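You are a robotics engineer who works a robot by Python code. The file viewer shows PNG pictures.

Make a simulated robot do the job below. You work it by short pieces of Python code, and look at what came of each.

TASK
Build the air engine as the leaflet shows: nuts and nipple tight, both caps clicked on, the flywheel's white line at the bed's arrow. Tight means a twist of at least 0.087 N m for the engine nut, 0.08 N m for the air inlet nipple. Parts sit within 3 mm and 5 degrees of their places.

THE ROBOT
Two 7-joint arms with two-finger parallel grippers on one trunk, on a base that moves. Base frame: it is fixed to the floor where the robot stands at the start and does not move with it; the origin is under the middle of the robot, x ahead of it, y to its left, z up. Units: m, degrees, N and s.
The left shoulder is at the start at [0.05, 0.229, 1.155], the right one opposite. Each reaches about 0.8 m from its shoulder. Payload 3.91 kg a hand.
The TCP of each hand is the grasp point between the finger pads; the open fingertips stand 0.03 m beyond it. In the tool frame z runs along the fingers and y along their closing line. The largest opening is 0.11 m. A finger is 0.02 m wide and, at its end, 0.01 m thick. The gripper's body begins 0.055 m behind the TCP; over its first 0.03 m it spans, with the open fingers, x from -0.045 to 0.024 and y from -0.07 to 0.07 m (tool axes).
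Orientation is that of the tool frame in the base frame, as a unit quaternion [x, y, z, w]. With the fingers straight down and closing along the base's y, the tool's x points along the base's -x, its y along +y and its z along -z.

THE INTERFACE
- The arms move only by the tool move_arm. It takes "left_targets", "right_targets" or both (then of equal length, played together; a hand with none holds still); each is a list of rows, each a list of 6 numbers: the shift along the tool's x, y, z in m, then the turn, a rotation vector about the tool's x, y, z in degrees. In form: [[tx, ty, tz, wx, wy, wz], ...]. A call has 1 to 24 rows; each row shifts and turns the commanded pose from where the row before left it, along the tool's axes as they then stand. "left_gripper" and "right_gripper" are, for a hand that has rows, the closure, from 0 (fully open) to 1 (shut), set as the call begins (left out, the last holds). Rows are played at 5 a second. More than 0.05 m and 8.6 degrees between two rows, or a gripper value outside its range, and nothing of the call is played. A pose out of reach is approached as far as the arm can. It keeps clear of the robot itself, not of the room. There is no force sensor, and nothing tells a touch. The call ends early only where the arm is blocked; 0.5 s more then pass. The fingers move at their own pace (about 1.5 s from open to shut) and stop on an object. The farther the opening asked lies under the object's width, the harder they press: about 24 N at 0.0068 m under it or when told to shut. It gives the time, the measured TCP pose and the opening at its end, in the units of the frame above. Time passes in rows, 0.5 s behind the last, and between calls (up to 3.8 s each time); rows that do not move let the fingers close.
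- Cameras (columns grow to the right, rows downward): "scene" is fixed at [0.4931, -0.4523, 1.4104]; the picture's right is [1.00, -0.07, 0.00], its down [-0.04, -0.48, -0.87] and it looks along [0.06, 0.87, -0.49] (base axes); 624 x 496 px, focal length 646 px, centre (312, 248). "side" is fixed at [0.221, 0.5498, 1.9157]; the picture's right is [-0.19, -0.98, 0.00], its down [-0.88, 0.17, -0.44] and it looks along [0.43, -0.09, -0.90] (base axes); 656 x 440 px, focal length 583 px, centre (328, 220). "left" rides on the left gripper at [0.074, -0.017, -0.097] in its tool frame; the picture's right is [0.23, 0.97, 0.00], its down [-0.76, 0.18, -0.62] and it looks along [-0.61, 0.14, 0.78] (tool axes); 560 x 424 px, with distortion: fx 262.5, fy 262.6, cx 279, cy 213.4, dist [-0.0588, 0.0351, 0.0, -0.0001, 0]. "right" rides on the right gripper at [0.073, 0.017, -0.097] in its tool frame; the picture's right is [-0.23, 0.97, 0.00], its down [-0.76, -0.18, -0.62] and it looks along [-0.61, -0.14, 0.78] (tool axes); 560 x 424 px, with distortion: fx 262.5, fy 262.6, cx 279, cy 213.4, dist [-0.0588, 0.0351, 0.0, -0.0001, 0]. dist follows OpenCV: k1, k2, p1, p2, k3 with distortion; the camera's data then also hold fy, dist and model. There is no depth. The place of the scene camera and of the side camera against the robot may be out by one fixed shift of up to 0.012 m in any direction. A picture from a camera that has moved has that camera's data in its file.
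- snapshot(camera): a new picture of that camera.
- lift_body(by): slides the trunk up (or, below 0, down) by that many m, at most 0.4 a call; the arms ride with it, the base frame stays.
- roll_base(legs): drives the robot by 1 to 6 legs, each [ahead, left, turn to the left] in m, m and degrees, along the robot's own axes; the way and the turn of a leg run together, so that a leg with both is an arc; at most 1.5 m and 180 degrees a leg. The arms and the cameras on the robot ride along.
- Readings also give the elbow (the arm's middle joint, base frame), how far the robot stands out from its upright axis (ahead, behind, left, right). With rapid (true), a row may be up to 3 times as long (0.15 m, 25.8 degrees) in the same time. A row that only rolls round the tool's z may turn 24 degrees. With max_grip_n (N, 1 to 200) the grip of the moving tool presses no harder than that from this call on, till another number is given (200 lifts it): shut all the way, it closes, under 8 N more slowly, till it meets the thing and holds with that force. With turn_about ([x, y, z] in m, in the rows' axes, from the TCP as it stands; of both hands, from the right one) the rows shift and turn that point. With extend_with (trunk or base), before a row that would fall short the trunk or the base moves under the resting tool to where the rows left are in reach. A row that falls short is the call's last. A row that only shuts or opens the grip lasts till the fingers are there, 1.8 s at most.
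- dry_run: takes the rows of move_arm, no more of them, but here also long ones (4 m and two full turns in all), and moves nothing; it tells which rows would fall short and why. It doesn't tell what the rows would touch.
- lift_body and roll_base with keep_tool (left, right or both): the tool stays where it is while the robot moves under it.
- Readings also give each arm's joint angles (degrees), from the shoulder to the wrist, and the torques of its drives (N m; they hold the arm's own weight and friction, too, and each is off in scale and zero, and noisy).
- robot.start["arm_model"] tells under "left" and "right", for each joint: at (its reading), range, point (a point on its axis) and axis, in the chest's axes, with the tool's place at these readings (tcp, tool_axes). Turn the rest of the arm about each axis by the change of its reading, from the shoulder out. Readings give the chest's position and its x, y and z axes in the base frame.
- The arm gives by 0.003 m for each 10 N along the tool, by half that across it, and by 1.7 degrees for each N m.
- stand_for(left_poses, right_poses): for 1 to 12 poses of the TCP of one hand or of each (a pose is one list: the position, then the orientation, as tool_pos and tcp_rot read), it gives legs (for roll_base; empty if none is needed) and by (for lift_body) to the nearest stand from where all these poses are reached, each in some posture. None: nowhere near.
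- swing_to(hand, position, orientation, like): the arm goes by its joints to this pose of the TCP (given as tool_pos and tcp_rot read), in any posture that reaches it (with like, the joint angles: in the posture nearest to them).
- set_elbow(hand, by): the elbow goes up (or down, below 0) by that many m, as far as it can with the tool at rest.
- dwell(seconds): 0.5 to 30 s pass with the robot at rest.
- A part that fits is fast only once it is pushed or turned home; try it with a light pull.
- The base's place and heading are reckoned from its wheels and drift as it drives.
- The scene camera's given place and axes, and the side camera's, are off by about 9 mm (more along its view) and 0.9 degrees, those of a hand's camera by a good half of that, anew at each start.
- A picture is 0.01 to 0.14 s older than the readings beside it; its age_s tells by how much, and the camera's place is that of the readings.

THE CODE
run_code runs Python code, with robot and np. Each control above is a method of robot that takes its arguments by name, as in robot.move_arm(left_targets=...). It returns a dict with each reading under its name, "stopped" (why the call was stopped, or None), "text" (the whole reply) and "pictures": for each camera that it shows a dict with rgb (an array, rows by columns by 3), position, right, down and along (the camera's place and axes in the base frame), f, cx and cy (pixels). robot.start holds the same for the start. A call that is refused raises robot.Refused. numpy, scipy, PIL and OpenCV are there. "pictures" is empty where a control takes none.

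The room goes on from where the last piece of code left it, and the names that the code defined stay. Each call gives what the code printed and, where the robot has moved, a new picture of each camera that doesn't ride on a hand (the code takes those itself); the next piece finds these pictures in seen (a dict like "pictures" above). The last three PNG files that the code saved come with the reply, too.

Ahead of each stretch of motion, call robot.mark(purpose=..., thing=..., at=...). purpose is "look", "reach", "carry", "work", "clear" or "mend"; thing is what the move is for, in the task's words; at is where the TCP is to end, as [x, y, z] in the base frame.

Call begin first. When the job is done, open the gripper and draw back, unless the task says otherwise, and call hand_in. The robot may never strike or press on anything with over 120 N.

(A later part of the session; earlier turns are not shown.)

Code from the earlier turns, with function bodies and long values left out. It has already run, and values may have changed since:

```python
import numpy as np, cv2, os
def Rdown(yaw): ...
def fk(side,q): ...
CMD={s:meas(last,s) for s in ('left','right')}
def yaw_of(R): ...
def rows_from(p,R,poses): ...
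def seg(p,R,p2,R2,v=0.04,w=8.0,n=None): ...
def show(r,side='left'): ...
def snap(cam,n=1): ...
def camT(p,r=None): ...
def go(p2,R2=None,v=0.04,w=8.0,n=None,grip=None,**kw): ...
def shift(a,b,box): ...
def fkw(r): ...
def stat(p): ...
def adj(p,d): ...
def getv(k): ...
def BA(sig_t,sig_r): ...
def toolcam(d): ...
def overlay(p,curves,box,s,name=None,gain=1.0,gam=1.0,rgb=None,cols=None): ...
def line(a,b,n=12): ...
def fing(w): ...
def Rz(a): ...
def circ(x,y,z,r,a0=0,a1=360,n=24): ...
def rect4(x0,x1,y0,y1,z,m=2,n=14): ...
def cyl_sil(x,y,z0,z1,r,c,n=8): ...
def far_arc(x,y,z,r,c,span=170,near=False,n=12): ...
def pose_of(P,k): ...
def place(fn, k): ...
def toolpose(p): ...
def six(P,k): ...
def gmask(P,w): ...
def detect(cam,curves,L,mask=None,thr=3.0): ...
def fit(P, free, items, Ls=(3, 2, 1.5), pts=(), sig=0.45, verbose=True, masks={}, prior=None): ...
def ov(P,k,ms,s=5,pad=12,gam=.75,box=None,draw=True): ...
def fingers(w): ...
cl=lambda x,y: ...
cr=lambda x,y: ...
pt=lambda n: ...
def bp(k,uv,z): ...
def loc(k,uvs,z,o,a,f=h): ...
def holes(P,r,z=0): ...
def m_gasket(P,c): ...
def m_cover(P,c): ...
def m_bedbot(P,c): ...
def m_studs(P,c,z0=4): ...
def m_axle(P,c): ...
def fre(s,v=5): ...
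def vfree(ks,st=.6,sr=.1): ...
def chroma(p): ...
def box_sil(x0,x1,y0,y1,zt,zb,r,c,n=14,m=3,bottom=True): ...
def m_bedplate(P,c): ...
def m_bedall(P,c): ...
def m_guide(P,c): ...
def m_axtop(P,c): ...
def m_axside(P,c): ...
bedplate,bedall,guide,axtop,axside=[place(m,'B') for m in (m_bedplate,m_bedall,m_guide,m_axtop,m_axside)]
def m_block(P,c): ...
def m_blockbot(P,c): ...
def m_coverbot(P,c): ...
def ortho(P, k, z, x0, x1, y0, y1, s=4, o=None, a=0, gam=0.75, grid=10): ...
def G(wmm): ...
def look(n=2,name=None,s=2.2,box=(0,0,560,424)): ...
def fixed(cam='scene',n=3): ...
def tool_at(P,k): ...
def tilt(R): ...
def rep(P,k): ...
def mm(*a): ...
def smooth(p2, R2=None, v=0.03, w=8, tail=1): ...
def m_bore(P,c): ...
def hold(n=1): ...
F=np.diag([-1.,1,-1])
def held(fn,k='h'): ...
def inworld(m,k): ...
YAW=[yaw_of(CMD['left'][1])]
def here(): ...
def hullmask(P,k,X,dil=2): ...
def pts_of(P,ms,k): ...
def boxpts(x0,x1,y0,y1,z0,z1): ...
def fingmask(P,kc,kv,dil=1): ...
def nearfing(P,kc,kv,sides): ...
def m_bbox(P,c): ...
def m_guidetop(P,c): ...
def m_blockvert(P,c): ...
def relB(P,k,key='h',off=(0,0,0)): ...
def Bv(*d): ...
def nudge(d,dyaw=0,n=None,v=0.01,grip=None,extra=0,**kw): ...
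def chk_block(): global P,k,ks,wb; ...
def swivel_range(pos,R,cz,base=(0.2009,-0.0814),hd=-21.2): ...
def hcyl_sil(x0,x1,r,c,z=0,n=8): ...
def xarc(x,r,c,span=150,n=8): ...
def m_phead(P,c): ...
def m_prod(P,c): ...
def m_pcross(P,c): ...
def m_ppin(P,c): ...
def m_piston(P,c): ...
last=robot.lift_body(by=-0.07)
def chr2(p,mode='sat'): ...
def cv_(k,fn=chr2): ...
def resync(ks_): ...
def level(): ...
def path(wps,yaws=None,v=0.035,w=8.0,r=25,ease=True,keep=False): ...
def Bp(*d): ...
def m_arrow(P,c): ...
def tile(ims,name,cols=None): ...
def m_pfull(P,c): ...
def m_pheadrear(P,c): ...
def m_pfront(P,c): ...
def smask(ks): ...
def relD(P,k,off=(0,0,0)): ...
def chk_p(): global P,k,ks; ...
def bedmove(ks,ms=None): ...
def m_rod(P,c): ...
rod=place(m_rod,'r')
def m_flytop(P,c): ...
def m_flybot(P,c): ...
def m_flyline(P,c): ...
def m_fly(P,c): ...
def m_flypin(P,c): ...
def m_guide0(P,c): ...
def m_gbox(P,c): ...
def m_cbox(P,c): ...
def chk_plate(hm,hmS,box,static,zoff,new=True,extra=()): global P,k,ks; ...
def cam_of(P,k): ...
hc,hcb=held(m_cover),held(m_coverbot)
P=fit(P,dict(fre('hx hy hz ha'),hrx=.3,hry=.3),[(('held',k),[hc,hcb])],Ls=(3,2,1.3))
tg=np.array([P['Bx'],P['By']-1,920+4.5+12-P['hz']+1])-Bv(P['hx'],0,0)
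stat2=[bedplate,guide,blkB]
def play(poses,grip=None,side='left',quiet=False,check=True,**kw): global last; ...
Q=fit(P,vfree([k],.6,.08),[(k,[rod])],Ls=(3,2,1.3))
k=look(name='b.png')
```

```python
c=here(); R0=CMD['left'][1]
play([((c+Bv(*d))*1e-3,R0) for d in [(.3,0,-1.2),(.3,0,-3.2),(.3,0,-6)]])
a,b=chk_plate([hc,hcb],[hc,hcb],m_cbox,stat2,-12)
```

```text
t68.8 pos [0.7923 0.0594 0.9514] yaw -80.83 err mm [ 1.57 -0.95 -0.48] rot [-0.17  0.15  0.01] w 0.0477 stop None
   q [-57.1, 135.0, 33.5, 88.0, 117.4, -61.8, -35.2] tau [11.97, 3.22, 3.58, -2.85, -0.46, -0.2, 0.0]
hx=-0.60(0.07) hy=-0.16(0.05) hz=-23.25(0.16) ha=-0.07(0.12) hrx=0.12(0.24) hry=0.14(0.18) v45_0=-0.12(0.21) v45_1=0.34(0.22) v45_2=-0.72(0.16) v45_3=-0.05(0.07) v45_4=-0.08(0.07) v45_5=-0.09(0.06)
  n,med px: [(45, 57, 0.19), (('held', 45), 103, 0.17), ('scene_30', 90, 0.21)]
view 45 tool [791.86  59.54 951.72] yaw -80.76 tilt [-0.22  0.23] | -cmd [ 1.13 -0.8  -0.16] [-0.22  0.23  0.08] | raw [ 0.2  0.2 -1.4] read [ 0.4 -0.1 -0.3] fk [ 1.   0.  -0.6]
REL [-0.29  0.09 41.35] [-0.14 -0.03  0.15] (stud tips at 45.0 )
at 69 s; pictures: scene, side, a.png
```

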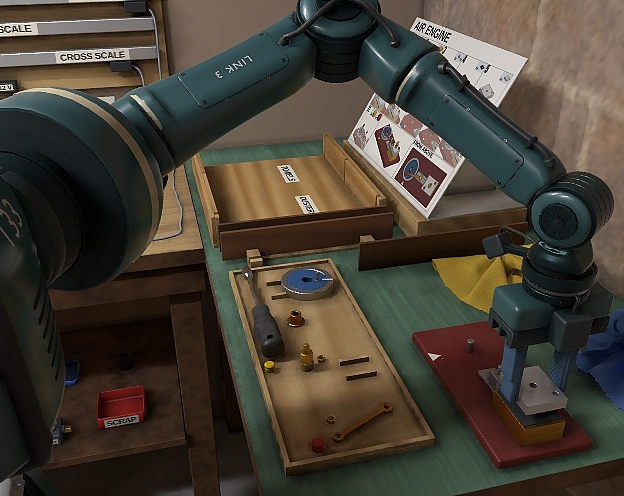

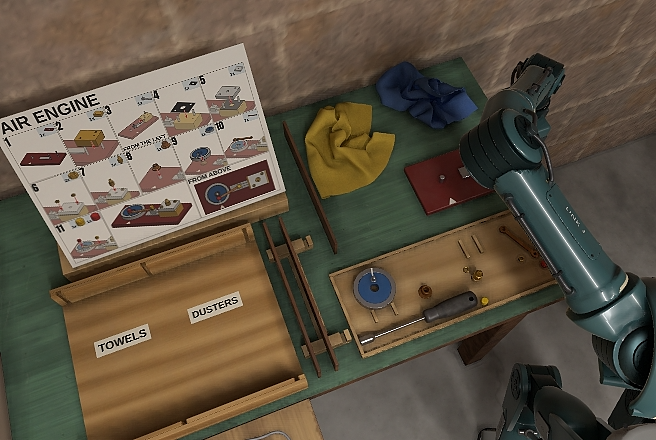

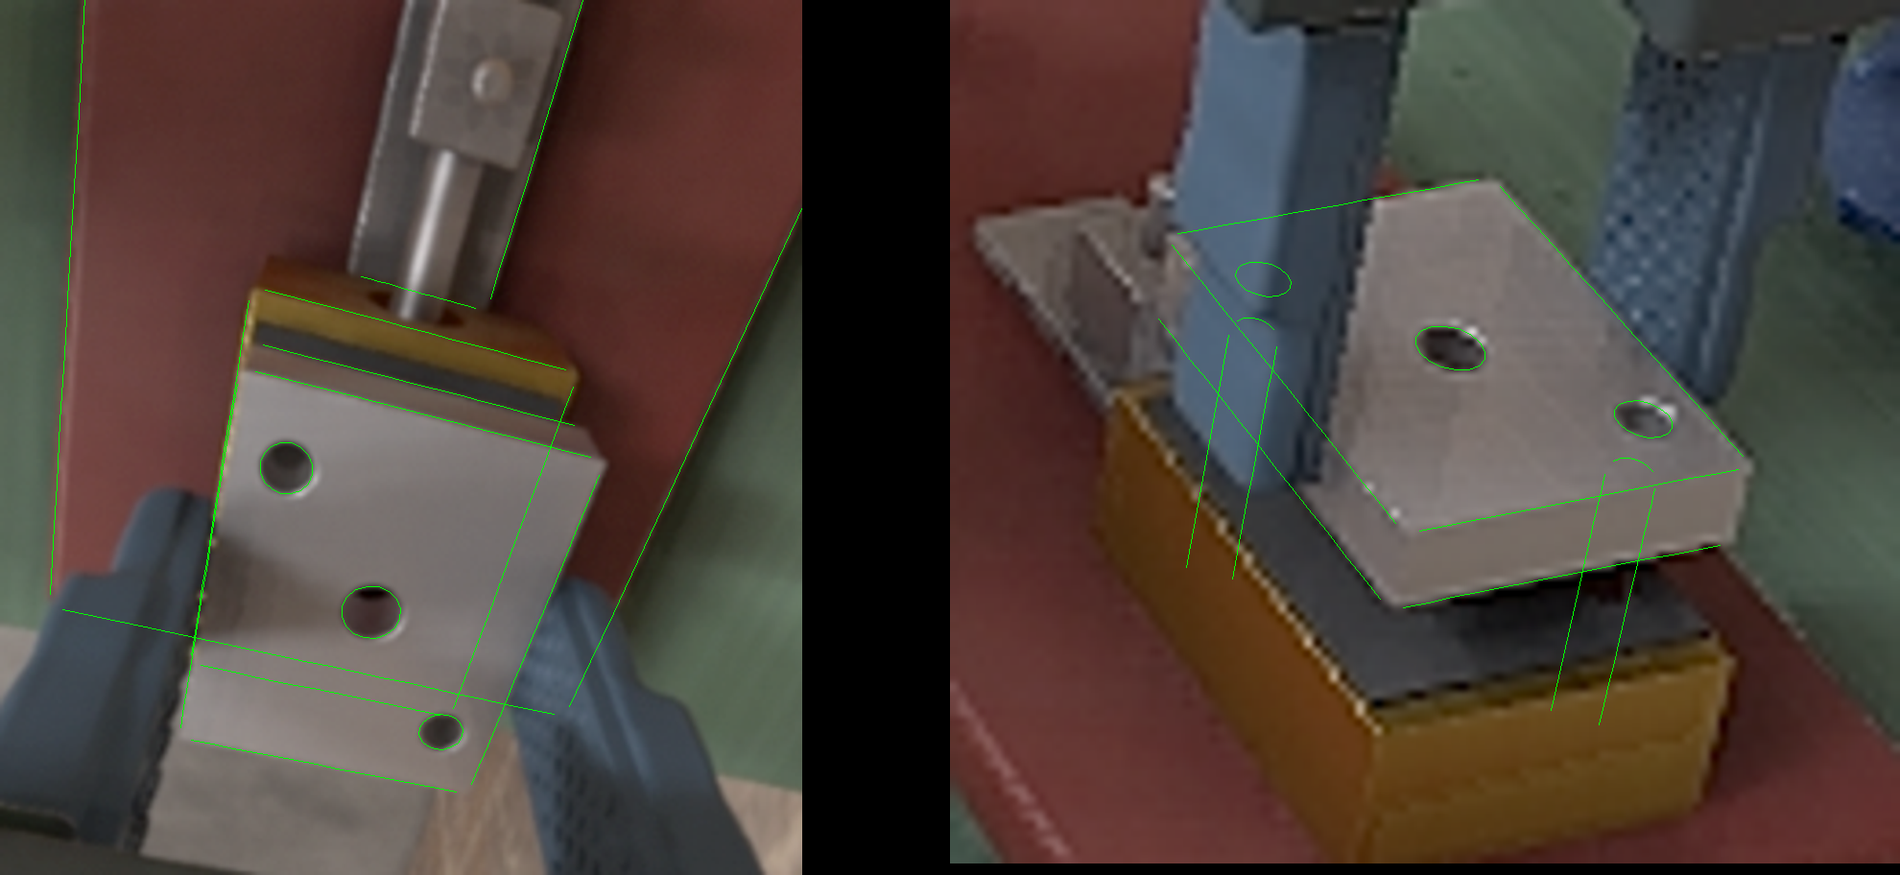

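```python
play(path([here()+Bv(0,0,-16)],v=0.004,keep=True))
a,b=chk_plate([hc,hcb],[hc,hcb],m_cbox,stat2,-12)
```

```text
t70.3 pos [0.7918 0.0586 0.9377] yaw -80.92 err mm [ 1.07 -1.75  1.82] rot [-0.34  0.14 -0.07] w 0.0477 stop None
   q [-58.8, 135.1, 33.3, 88.0, 116.7, -59.8, -34.9] tau [10.69, 2.65, 2.31, -2.54, -0.41, -0.81, 0.04]
hx=-0.45(0.07) hy=0.08(0.06) hz=-23.52(0.16) ha=-0.12(0.12) hrx=0.08(0.25) hry=-0.07(0.18) v46_0=0.41(0.21) v46_1=0.09(0.21) v46_2=-0.68(0.16) v46_3=-0.03(0.07) v46_4=-0.03(0.07) v46_5=-0.04(0.06)
  n,med px: [(46, 53, 0.26), (('held', 46), 99, 0.18), ('scene_31', 89, 0.21)]
view 46 tool [791.28  59.44 938.12] yaw -80.86 tilt [-0.32  0.09] | -cmd [ 0.55 -0.9   2.24] [-0.32  0.09 -0.02] | raw [-0.9  0.  -0.8] read [ 0.5 -0.8 -0.4] fk [ 1.3 -0.2 -1. ]
REL [-0.02 -0.19 27.47] [-0.05 -0.37  0.01] (stud tips at 45.0 )
at 70 s; pictures: scene, side, a.png
```

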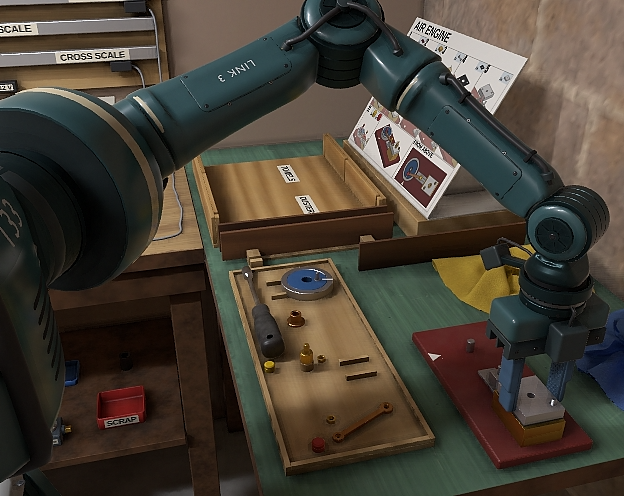

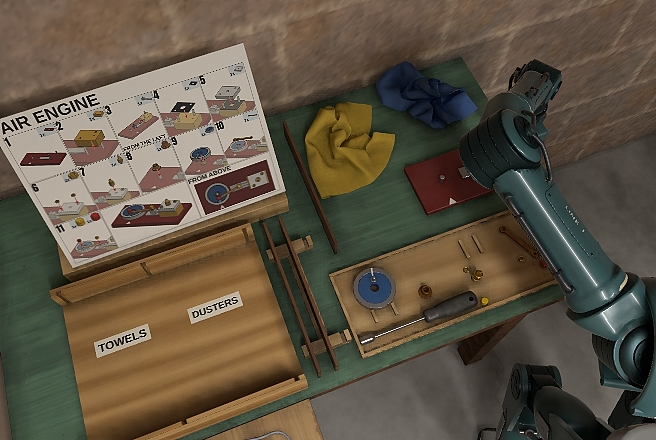

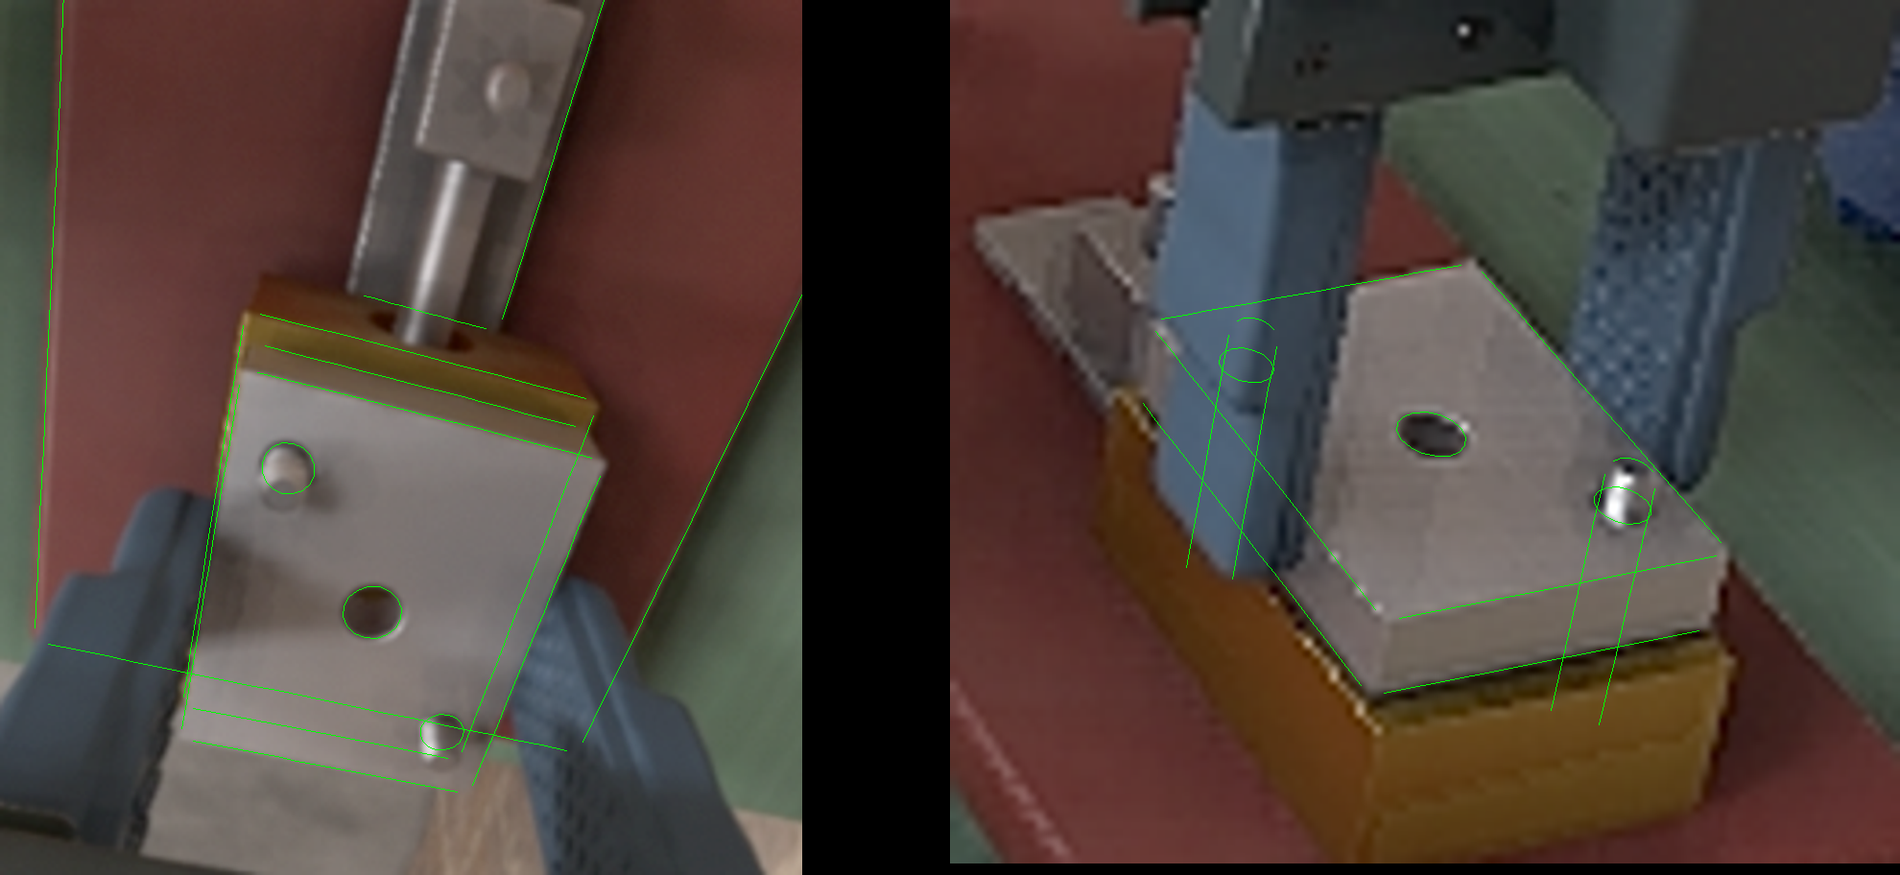

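```python
from scipy.spatial import ConvexHull
def hexv(P,z,s=1): 
    a=np.radians(np.arange(6)*60.); r=P['nF']/np.sqrt(3)*s   # flats face local +-y
    return np.stack([r*np.cos(a),r*np.sin(a),np.full(6,float(z))],1)
def m_nutout(P,c):
    T,B=hexv(P,-.4),hexv(P,-P['nH']+.4); o=[]
    vis=[np.dot((T[i]+T[(i+1)%6])[:2]/2,c[:2]-(T[i]+T[(i+1)%6])[:2]/2)>0 for i in range(6)]
    for i in range(6):
        A=B if vis[i] else T; a,b=A[i],A[(i+1)%6]; o.append(line(a*.8+b*.2,a*.2+b*.8,4))
    return o
def m_nuthole(P,c): return [circ(0,0,0,P['nr'],n=14)]
def m_nut(P,c): return m_nutout(P,c)+m_nuthole(P,c)
nut1,nut2=place(m_nut,'n1'),place(m_nut,'n2')
P.update(nF=10,nH=5,nr=3,n1x=573.5,n1y=92.3,n1z=871.5,n1a=0,n2x=574.5,n2y=203.6,n2z=871.5,n2a=0)
P['v42_0']=Q['v42_0'];P['v42_1']=Q['v42_1'];P['v42_2']=Q['v42_2']
tile([ortho(P,i,871.5,560,590,189,219,s=15,grid=5) for i in (32,33,40,18)]+[ortho(P,i,871.5,559,589,77,107,s=15,grid=5) for i in (5,18,42,40)],'a.png',4)
```

```text
at 70 s; pictures: a.png
```

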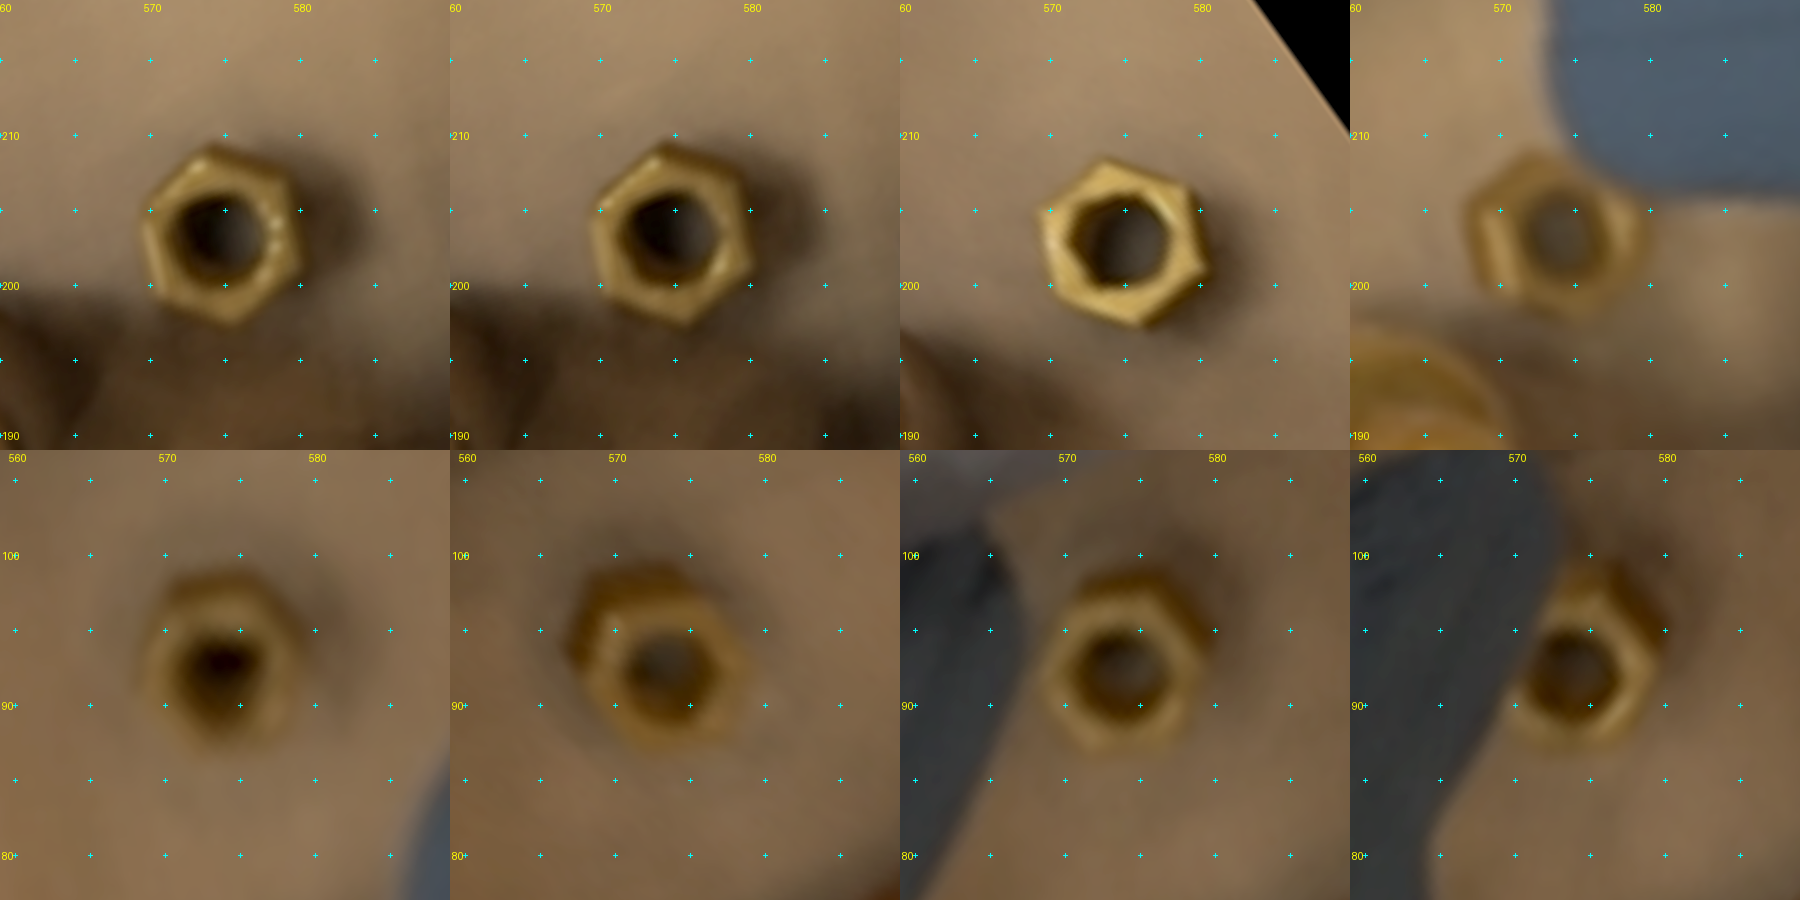

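```python
P.update(n1a=2,n2a=40,n1x=574,n2x=574.7,n2y=203.2)
P=fit(P,fre('n1x n1y n1z n1a n2x n2y n2z n2a nF nH nr',3),[(i,[nut2]) for i in (32,33,40,42,5,6)]+[(i,[nut1]) for i in (5,18,42,40)]+[('scene',[nut1,nut2]),('scene_31',[nut1,nut2])],Ls=(2,1.3))
tile([ov(P,i,[nut2],s=440,pad=6) for i in (32,33,40,'scene_31')]+[ov(P,i,[nut1],s=440,pad=6) for i in (5,18,42,'scene_31')],'a.png',4)
```

```text
n1x=573.75(0.05) n1y=91.72(0.06) n1z=871.33(0.09) n1a=5.66(1.73) n2x=574.54(0.03) n2y=203.17(0.03) n2z=871.72(0.10) n2a=40.01(1.11) nF=10.02(0.06) nH=5.13(0.14) nr=3.21(0.03)
  n,med px: [(32, 38, 0.24), (33, 39, 0.17), (40, 39, 0.5), (42, 39, 0.37), (5, 38, 0.29), (6, 38, 0.25), (5, 36, 0.34), (18, 37, 0.11), (42, 31, 0.12), (40, 20, 0.25), ('scene', 78, 0.19), ('scene_31', 77, 0.22)]
at 70 s; pictures: a.png
```

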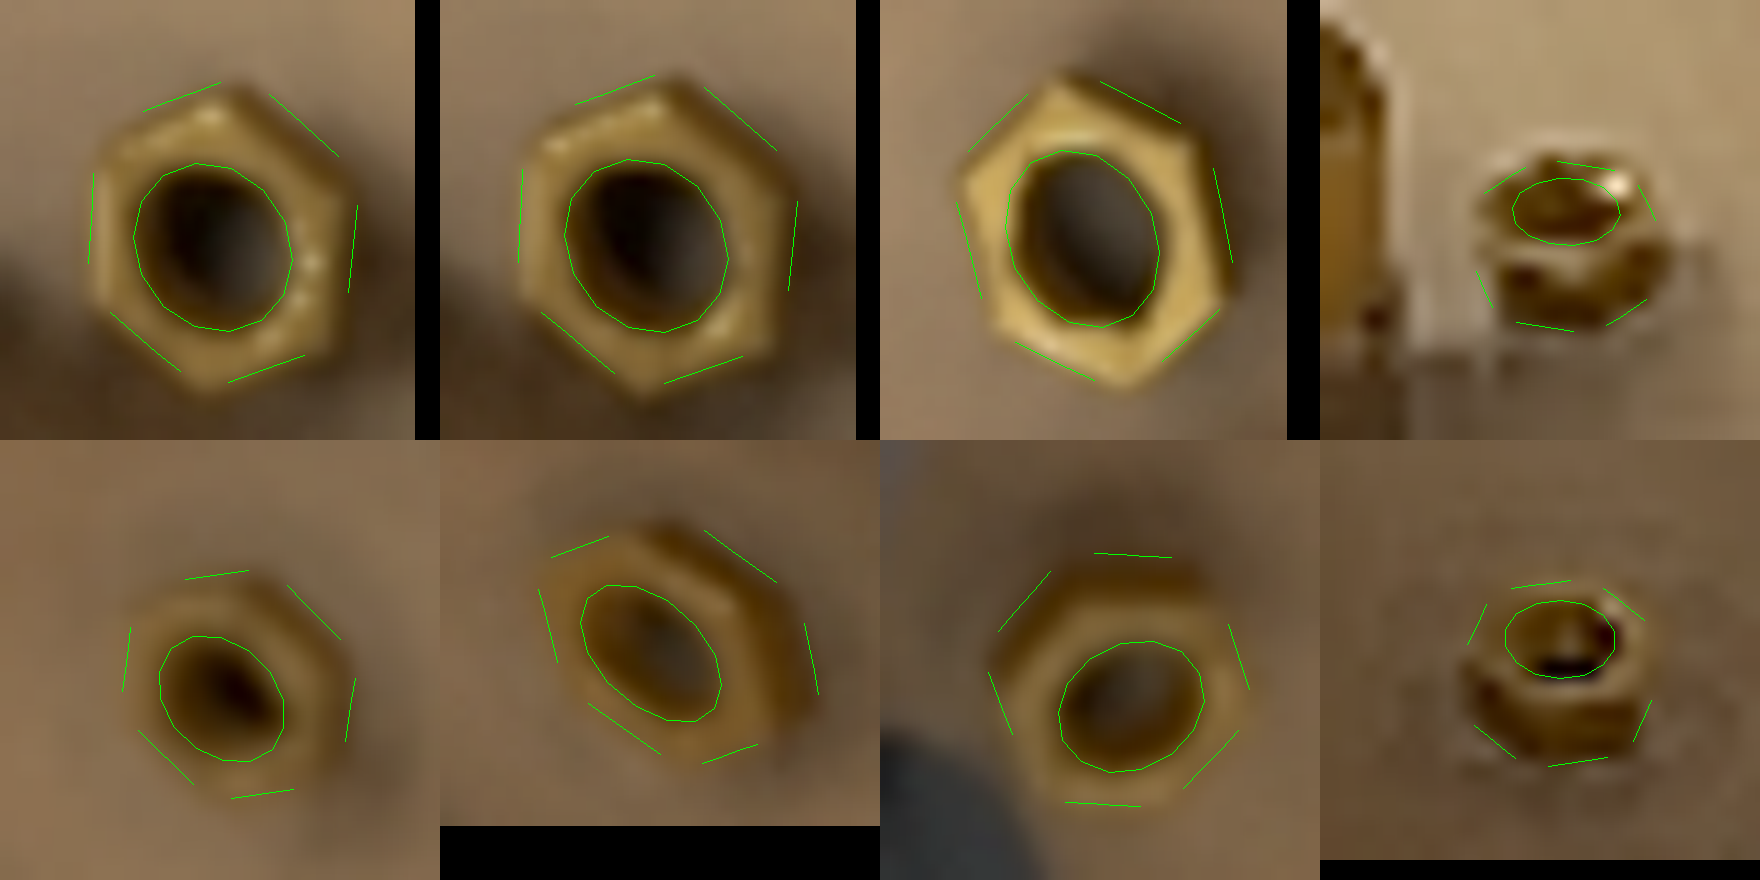

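```python
robot.mark(purpose='clear',thing='cover plate',at=list((here()+[0,0,35])*1e-3))
play([(CMD['left'][0]+[0,0,.002],CMD['left'][1])],grip=G(57),quiet=True)
OFF=np.array([.9,-.6,-.8])
c=here(); tg=np.array([P['n1x'],P['n1y'],P['n1z']+26.2])
y0=YAW[0]
ps=path([c+[0,0,42],tg+[8,0,60],tg-OFF+[0,0,12]],P['n1a'],v=0.035)
play(ps[:2],quiet=True)
k=look(name='b.png'); ks=fixed(); kC,ksC=k,ks
robot.mark(purpose='reach',thing='engine nut',at=list(tg*1e-3))
play(ps[2:],grip=G(20))
k=look(name='a.png'); ks=fixed()
def inhand(P,k,key):
    t,R=tool_at(P,k); d=(R@F).T@(np.array([P[key+a] for a in 'xyz'])-t); print(key,'in hand',np.round(d,2),'angle',round(P.get(key+'a',0)-yaw_of(R),1)); return d
P=fit(P,vfree([k],.6,.08),[(k,[nut1,rod])],Ls=(3,2,1.3)); rep(P,k); inhand(P,k,'n1')
```

```text
t74.9 pos [0.5738 0.0929 0.9099] yaw 5.50 err mm [ 0.95  0.58 -0.43] rot [-0.12  0.11 -0.16] w 0.02 stop None
   q [-32.6, 130.0, 3.0, 138.6, 88.5, -42.3, 89.0] tau [7.42, 4.95, 2.82, 0.11, -0.12, 0.05, 0.01]
v48_0=-0.43(0.21) v48_1=-0.15(0.23) v48_2=-0.26(0.42) v48_3=0.01(0.07) v48_4=-0.02(0.07) v48_5=-0.04(0.07)
  n,med px: [(48, 68, 0.18)]
view 48 tool [573.14  92.16 910.15] yaw 5.59 tilt [-0.    0.16] | -cmd [ 0.29 -0.16 -0.17] [-0.    0.16 -0.08] | raw [-0.4  0.3  0.1] read [ 0.7  0.7 -0.3] fk [-0.1  1.2  0.3]
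n1 in hand [  0.67  -0.5  -38.82] angle 0.1
at 75 s; pictures: scene, side, b.png, a.png
```

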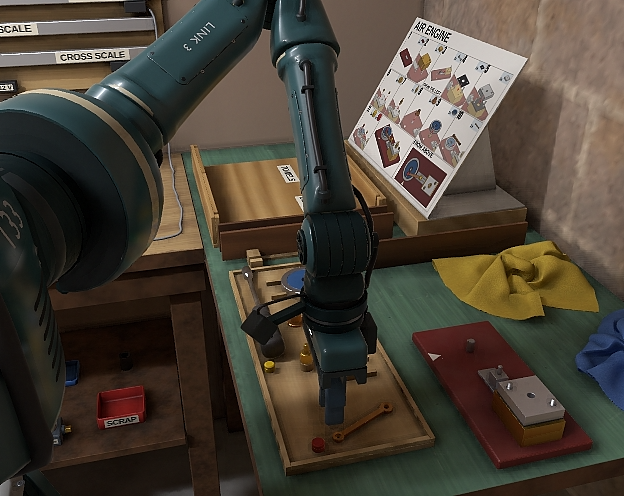

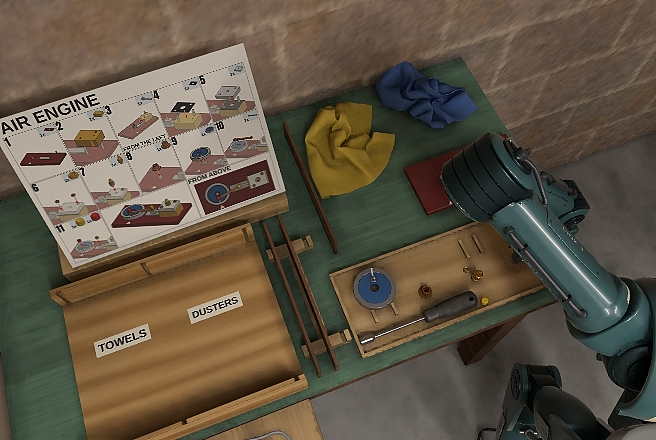

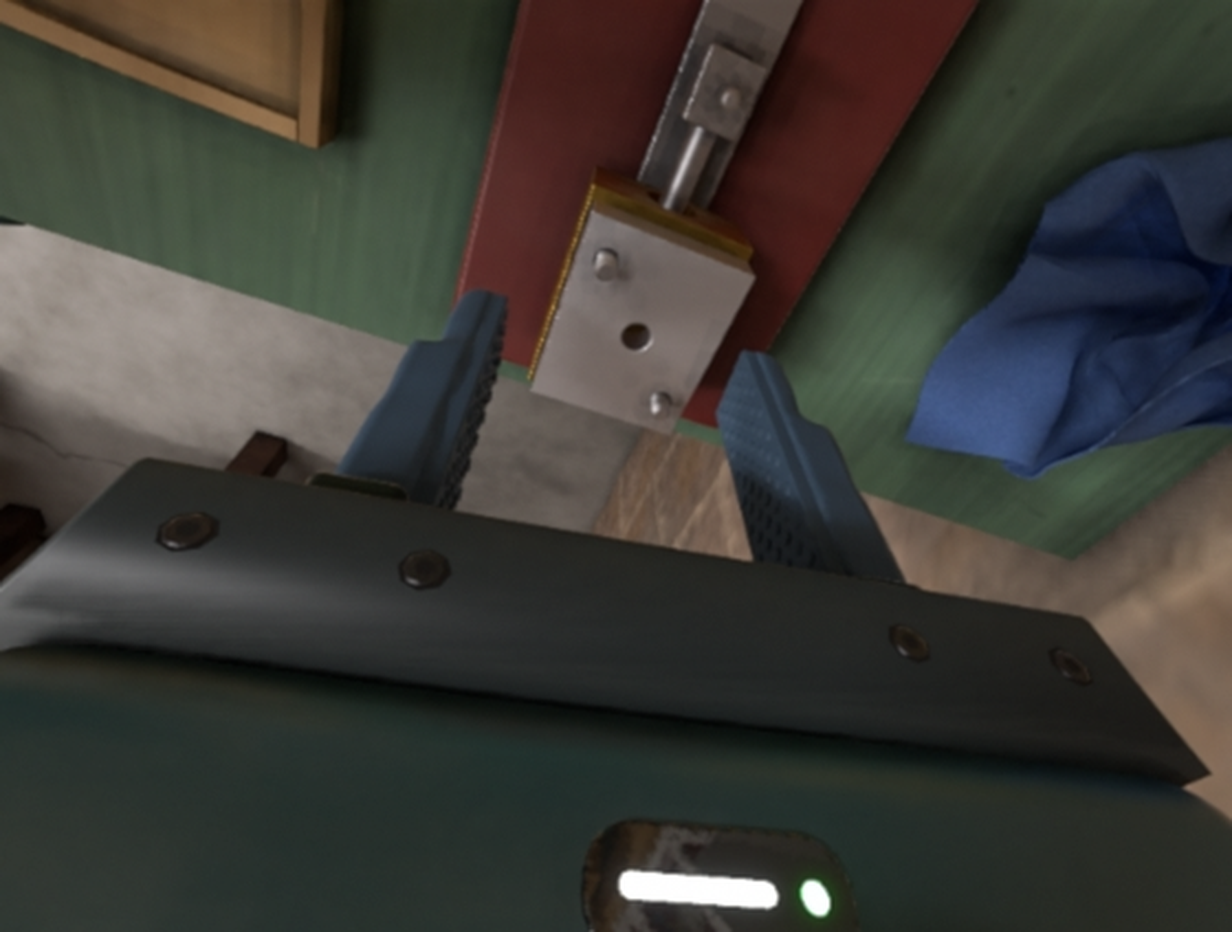

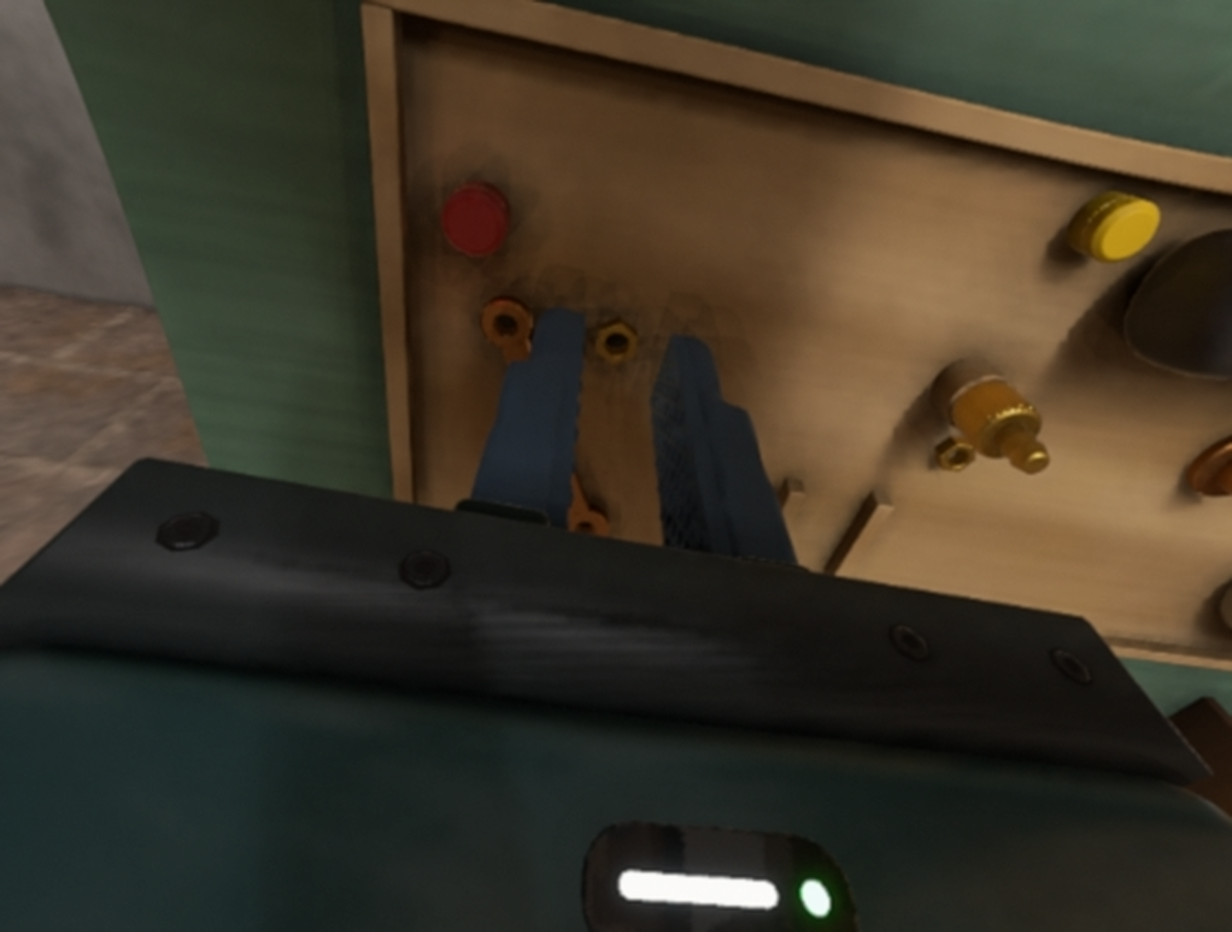

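```python
def mask_nipple(k): return hullmask(P,k,np.r_[circ(556,190,866,10),circ(556,190,893,10),circ(556,190,908,5)],1)
P=fit(P,vfree([k],.6,.08),[(k,[nut1,rod,nut2])],Ls=(2,1.3),masks={k:mask_nipple(k)}); t,R=rep(P,k); d=inhand(P,k,'n1')
play(path([here()+Rz(YAW[0])@(d+[0,0,26.0])],v=0.008,keep=True))
k=look(name='a.png',box=(180,80,400,250),s=5); ks=fixed()
P=fit(P,vfree([k],.6,.08),[(k,[nut1,rod,nut2])],Ls=(2,1.3),masks={k:mask_nipple(k)}); t,R=rep(P,k); d=inhand(P,k,'n1')
```

```text
v48_0=-0.41(0.21) v48_1=-0.21(0.22) v48_2=0.08(0.24) v48_3=0.01(0.07) v48_4=-0.04(0.07) v48_5=-0.01(0.05)
  n,med px: [(48, 88, 0.26)]
view 48 tool [573.3   92.19 909.85] yaw 5.55 tilt [-0.    0.16] | -cmd [ 0.45 -0.13 -0.48] [-0.01  0.16 -0.11] | raw [-0.6  0.3  0.4] read [0.5 0.7 0. ] fk [-0.2  1.2  0.6]
n1 in hand [  0.51  -0.52 -38.52] angle 0.1
t76.2 pos [0.5732 0.0913 0.8974] yaw 5.50 err mm [-0.21 -0.55 -0.4 ] rot [-0.12  0.11 -0.16] w 0.02 stop None
   q [-36.1, 130.1, 3.8, 137.9, 85.3, -41.2, 91.5] tau [6.74, 5.55, 3.31, -0.09, 0.05, 0.07, -0.08]
v49_0=-0.15(0.20) v49_1=0.38(0.21) v49_2=-0.17(0.23) v49_3=-0.02(0.07) v49_4=0.03(0.07) v49_5=0.00(0.05)
  n,med px: [(49, 78, 0.26)]
view 49 tool [573.18  91.57 897.82] yaw 5.55 tilt [0.04 0.08] | -cmd [-0.23 -0.29  0.01] [ 0.04  0.08 -0.11] | raw [-0.5  0.3 -0.4] read [ 0.  -0.3 -0.4] fk [-0.2  1.5  0.6]
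n1 in hand [  0.62   0.08 -26.49] angle 0.1
at 76 s; pictures: scene, side, a.png
```

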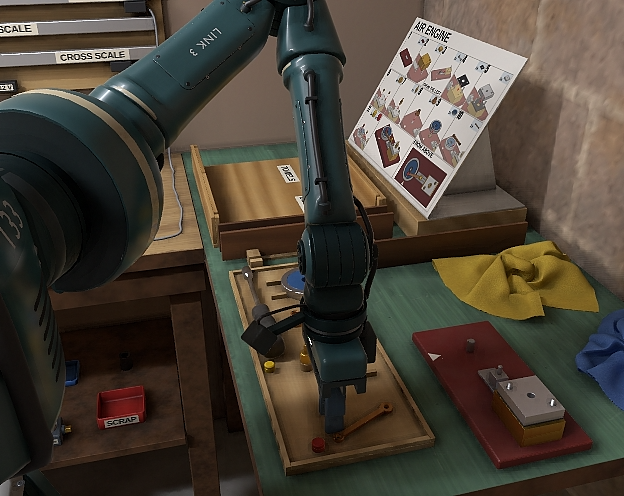

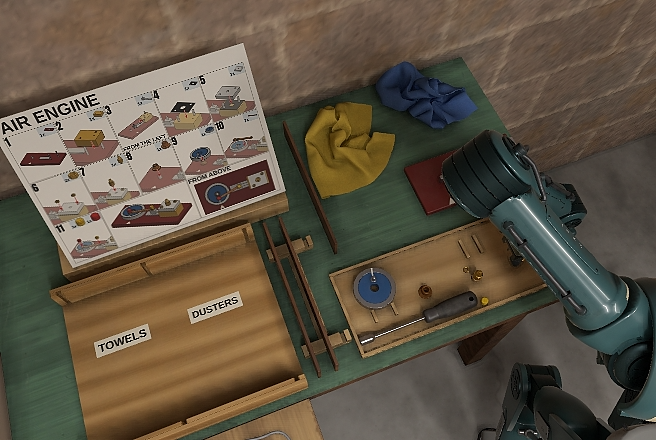

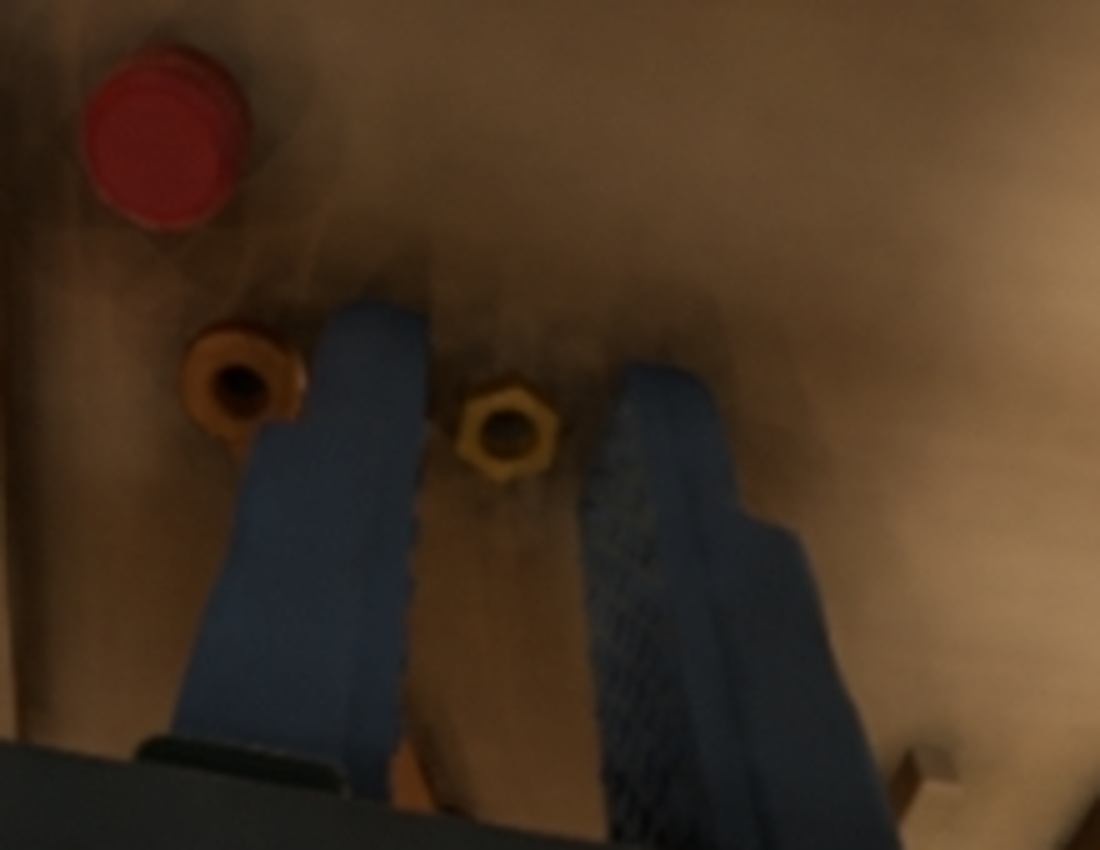

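```python
nudge(Rz(YAW[0])@np.array([.6,0,-.4]),n=1,quiet=True)
play(hold(1),grip=1.0)
k=look(); kg=k
hn=held(m_nut); P.update(hx=0,hy=0,hz=-26.1,ha=0,hrx=0,hry=0)
P=fit(P,dict(hx=1,hy=.2,hz=.3,ha=1),[(('held',k),[hn])],Ls=(2,1.3))
def m_covtop(P,c): return rect4(-P['cL']/2,P['cL']/2,-P['cW']/2,P['cW']/2,0)+[circ(0,0,0,P['cc'],n=16)]
covB,covBbot=place(m_covtop,'C'),place(m_coverbot,'C')
P.update(Cx=P['Bx'],Cy=P['By'],Cz=914.4,Ca=P['Ba'])
P=fit(P,dict(fre('Cx Cy Cz Ca',1),**vfree([kC],.6,.08)),[(kC,[bedplate,guide,covB]),(ksC,[covB,covBbot]),(ks,[covB,covBbot])],Ls=(2,1.5,1.2)); rep(P,kC)
def m_studtip(P,c):
    o=[]
    for s in(-1,1): o+=cyl_sil(s*P['sx'],s*P['sy'],P['sH']-4.5,P['sH']-1.2,3,c,n=4)+[far_arc(s*P['sx'],s*P['sy'],P['sH']-.5,2.85,c,150,n=8)]
    return o
tips=place(m_studtip,'B')
tile([ov(P,('held',k),[hn],s=12,box=(260,145,305,190)),ov(P,kC,[covB,tips],s=620,pad=5),ov(P,ks,[covB,covBbot,tips],s=620,pad=5),ov(P,39,[tips],s=620,pad=8),ov(P,'scene_25',[tips],s=620,pad=8),ov(P,kC,[tips],s=620,pad=8)],'a.png',3)
```

```text
t77.2 pos [0.5731 0.0913 0.8973] yaw 5.50 err mm [-0.91 -0.61 -0.1 ] rot [ 0.    0.   -0.16] w 0.0094 stop None
   q [-36.2, 130.1, 3.9, 137.9, 85.2, -41.2, 91.5] tau [6.22, 5.38, 2.66, 0.38, 0.0, 0.12, -0.01]
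hx=-1.10(0.25) hy=-0.03(0.18) hz=-26.16(0.29) ha=0.04(1.00)
  n,med px: [(('held', 50), 8, 0.26)]
Cx=791.39(0.08) Cy=59.78(0.11) Cz=914.55(0.11) Ca=-80.90(0.14) v47_0=-0.14(0.25) v47_1=-0.27(0.27) v47_2=0.31(0.23) v47_3=-0.02(0.07) v47_4=-0.05(0.07) v47_5=-0.11(0.06)
  n,med px: [(47, 120, 0.22), ('scene_32', 99, 0.13), ('scene_34', 101, 0.1)]
view 47 tool [783.08  64.   972.38] yaw -73.83 tilt [-0.03  0.02] | -cmd [ 0.08  2.49 -2.61] [-0.03  0.02  0.18] | raw [-0.2  0.3 -0.4] read [0.6 0.  1.1] fk [1.4 0.2 0. ]
at 77 s; pictures: scene, side, a.png
```

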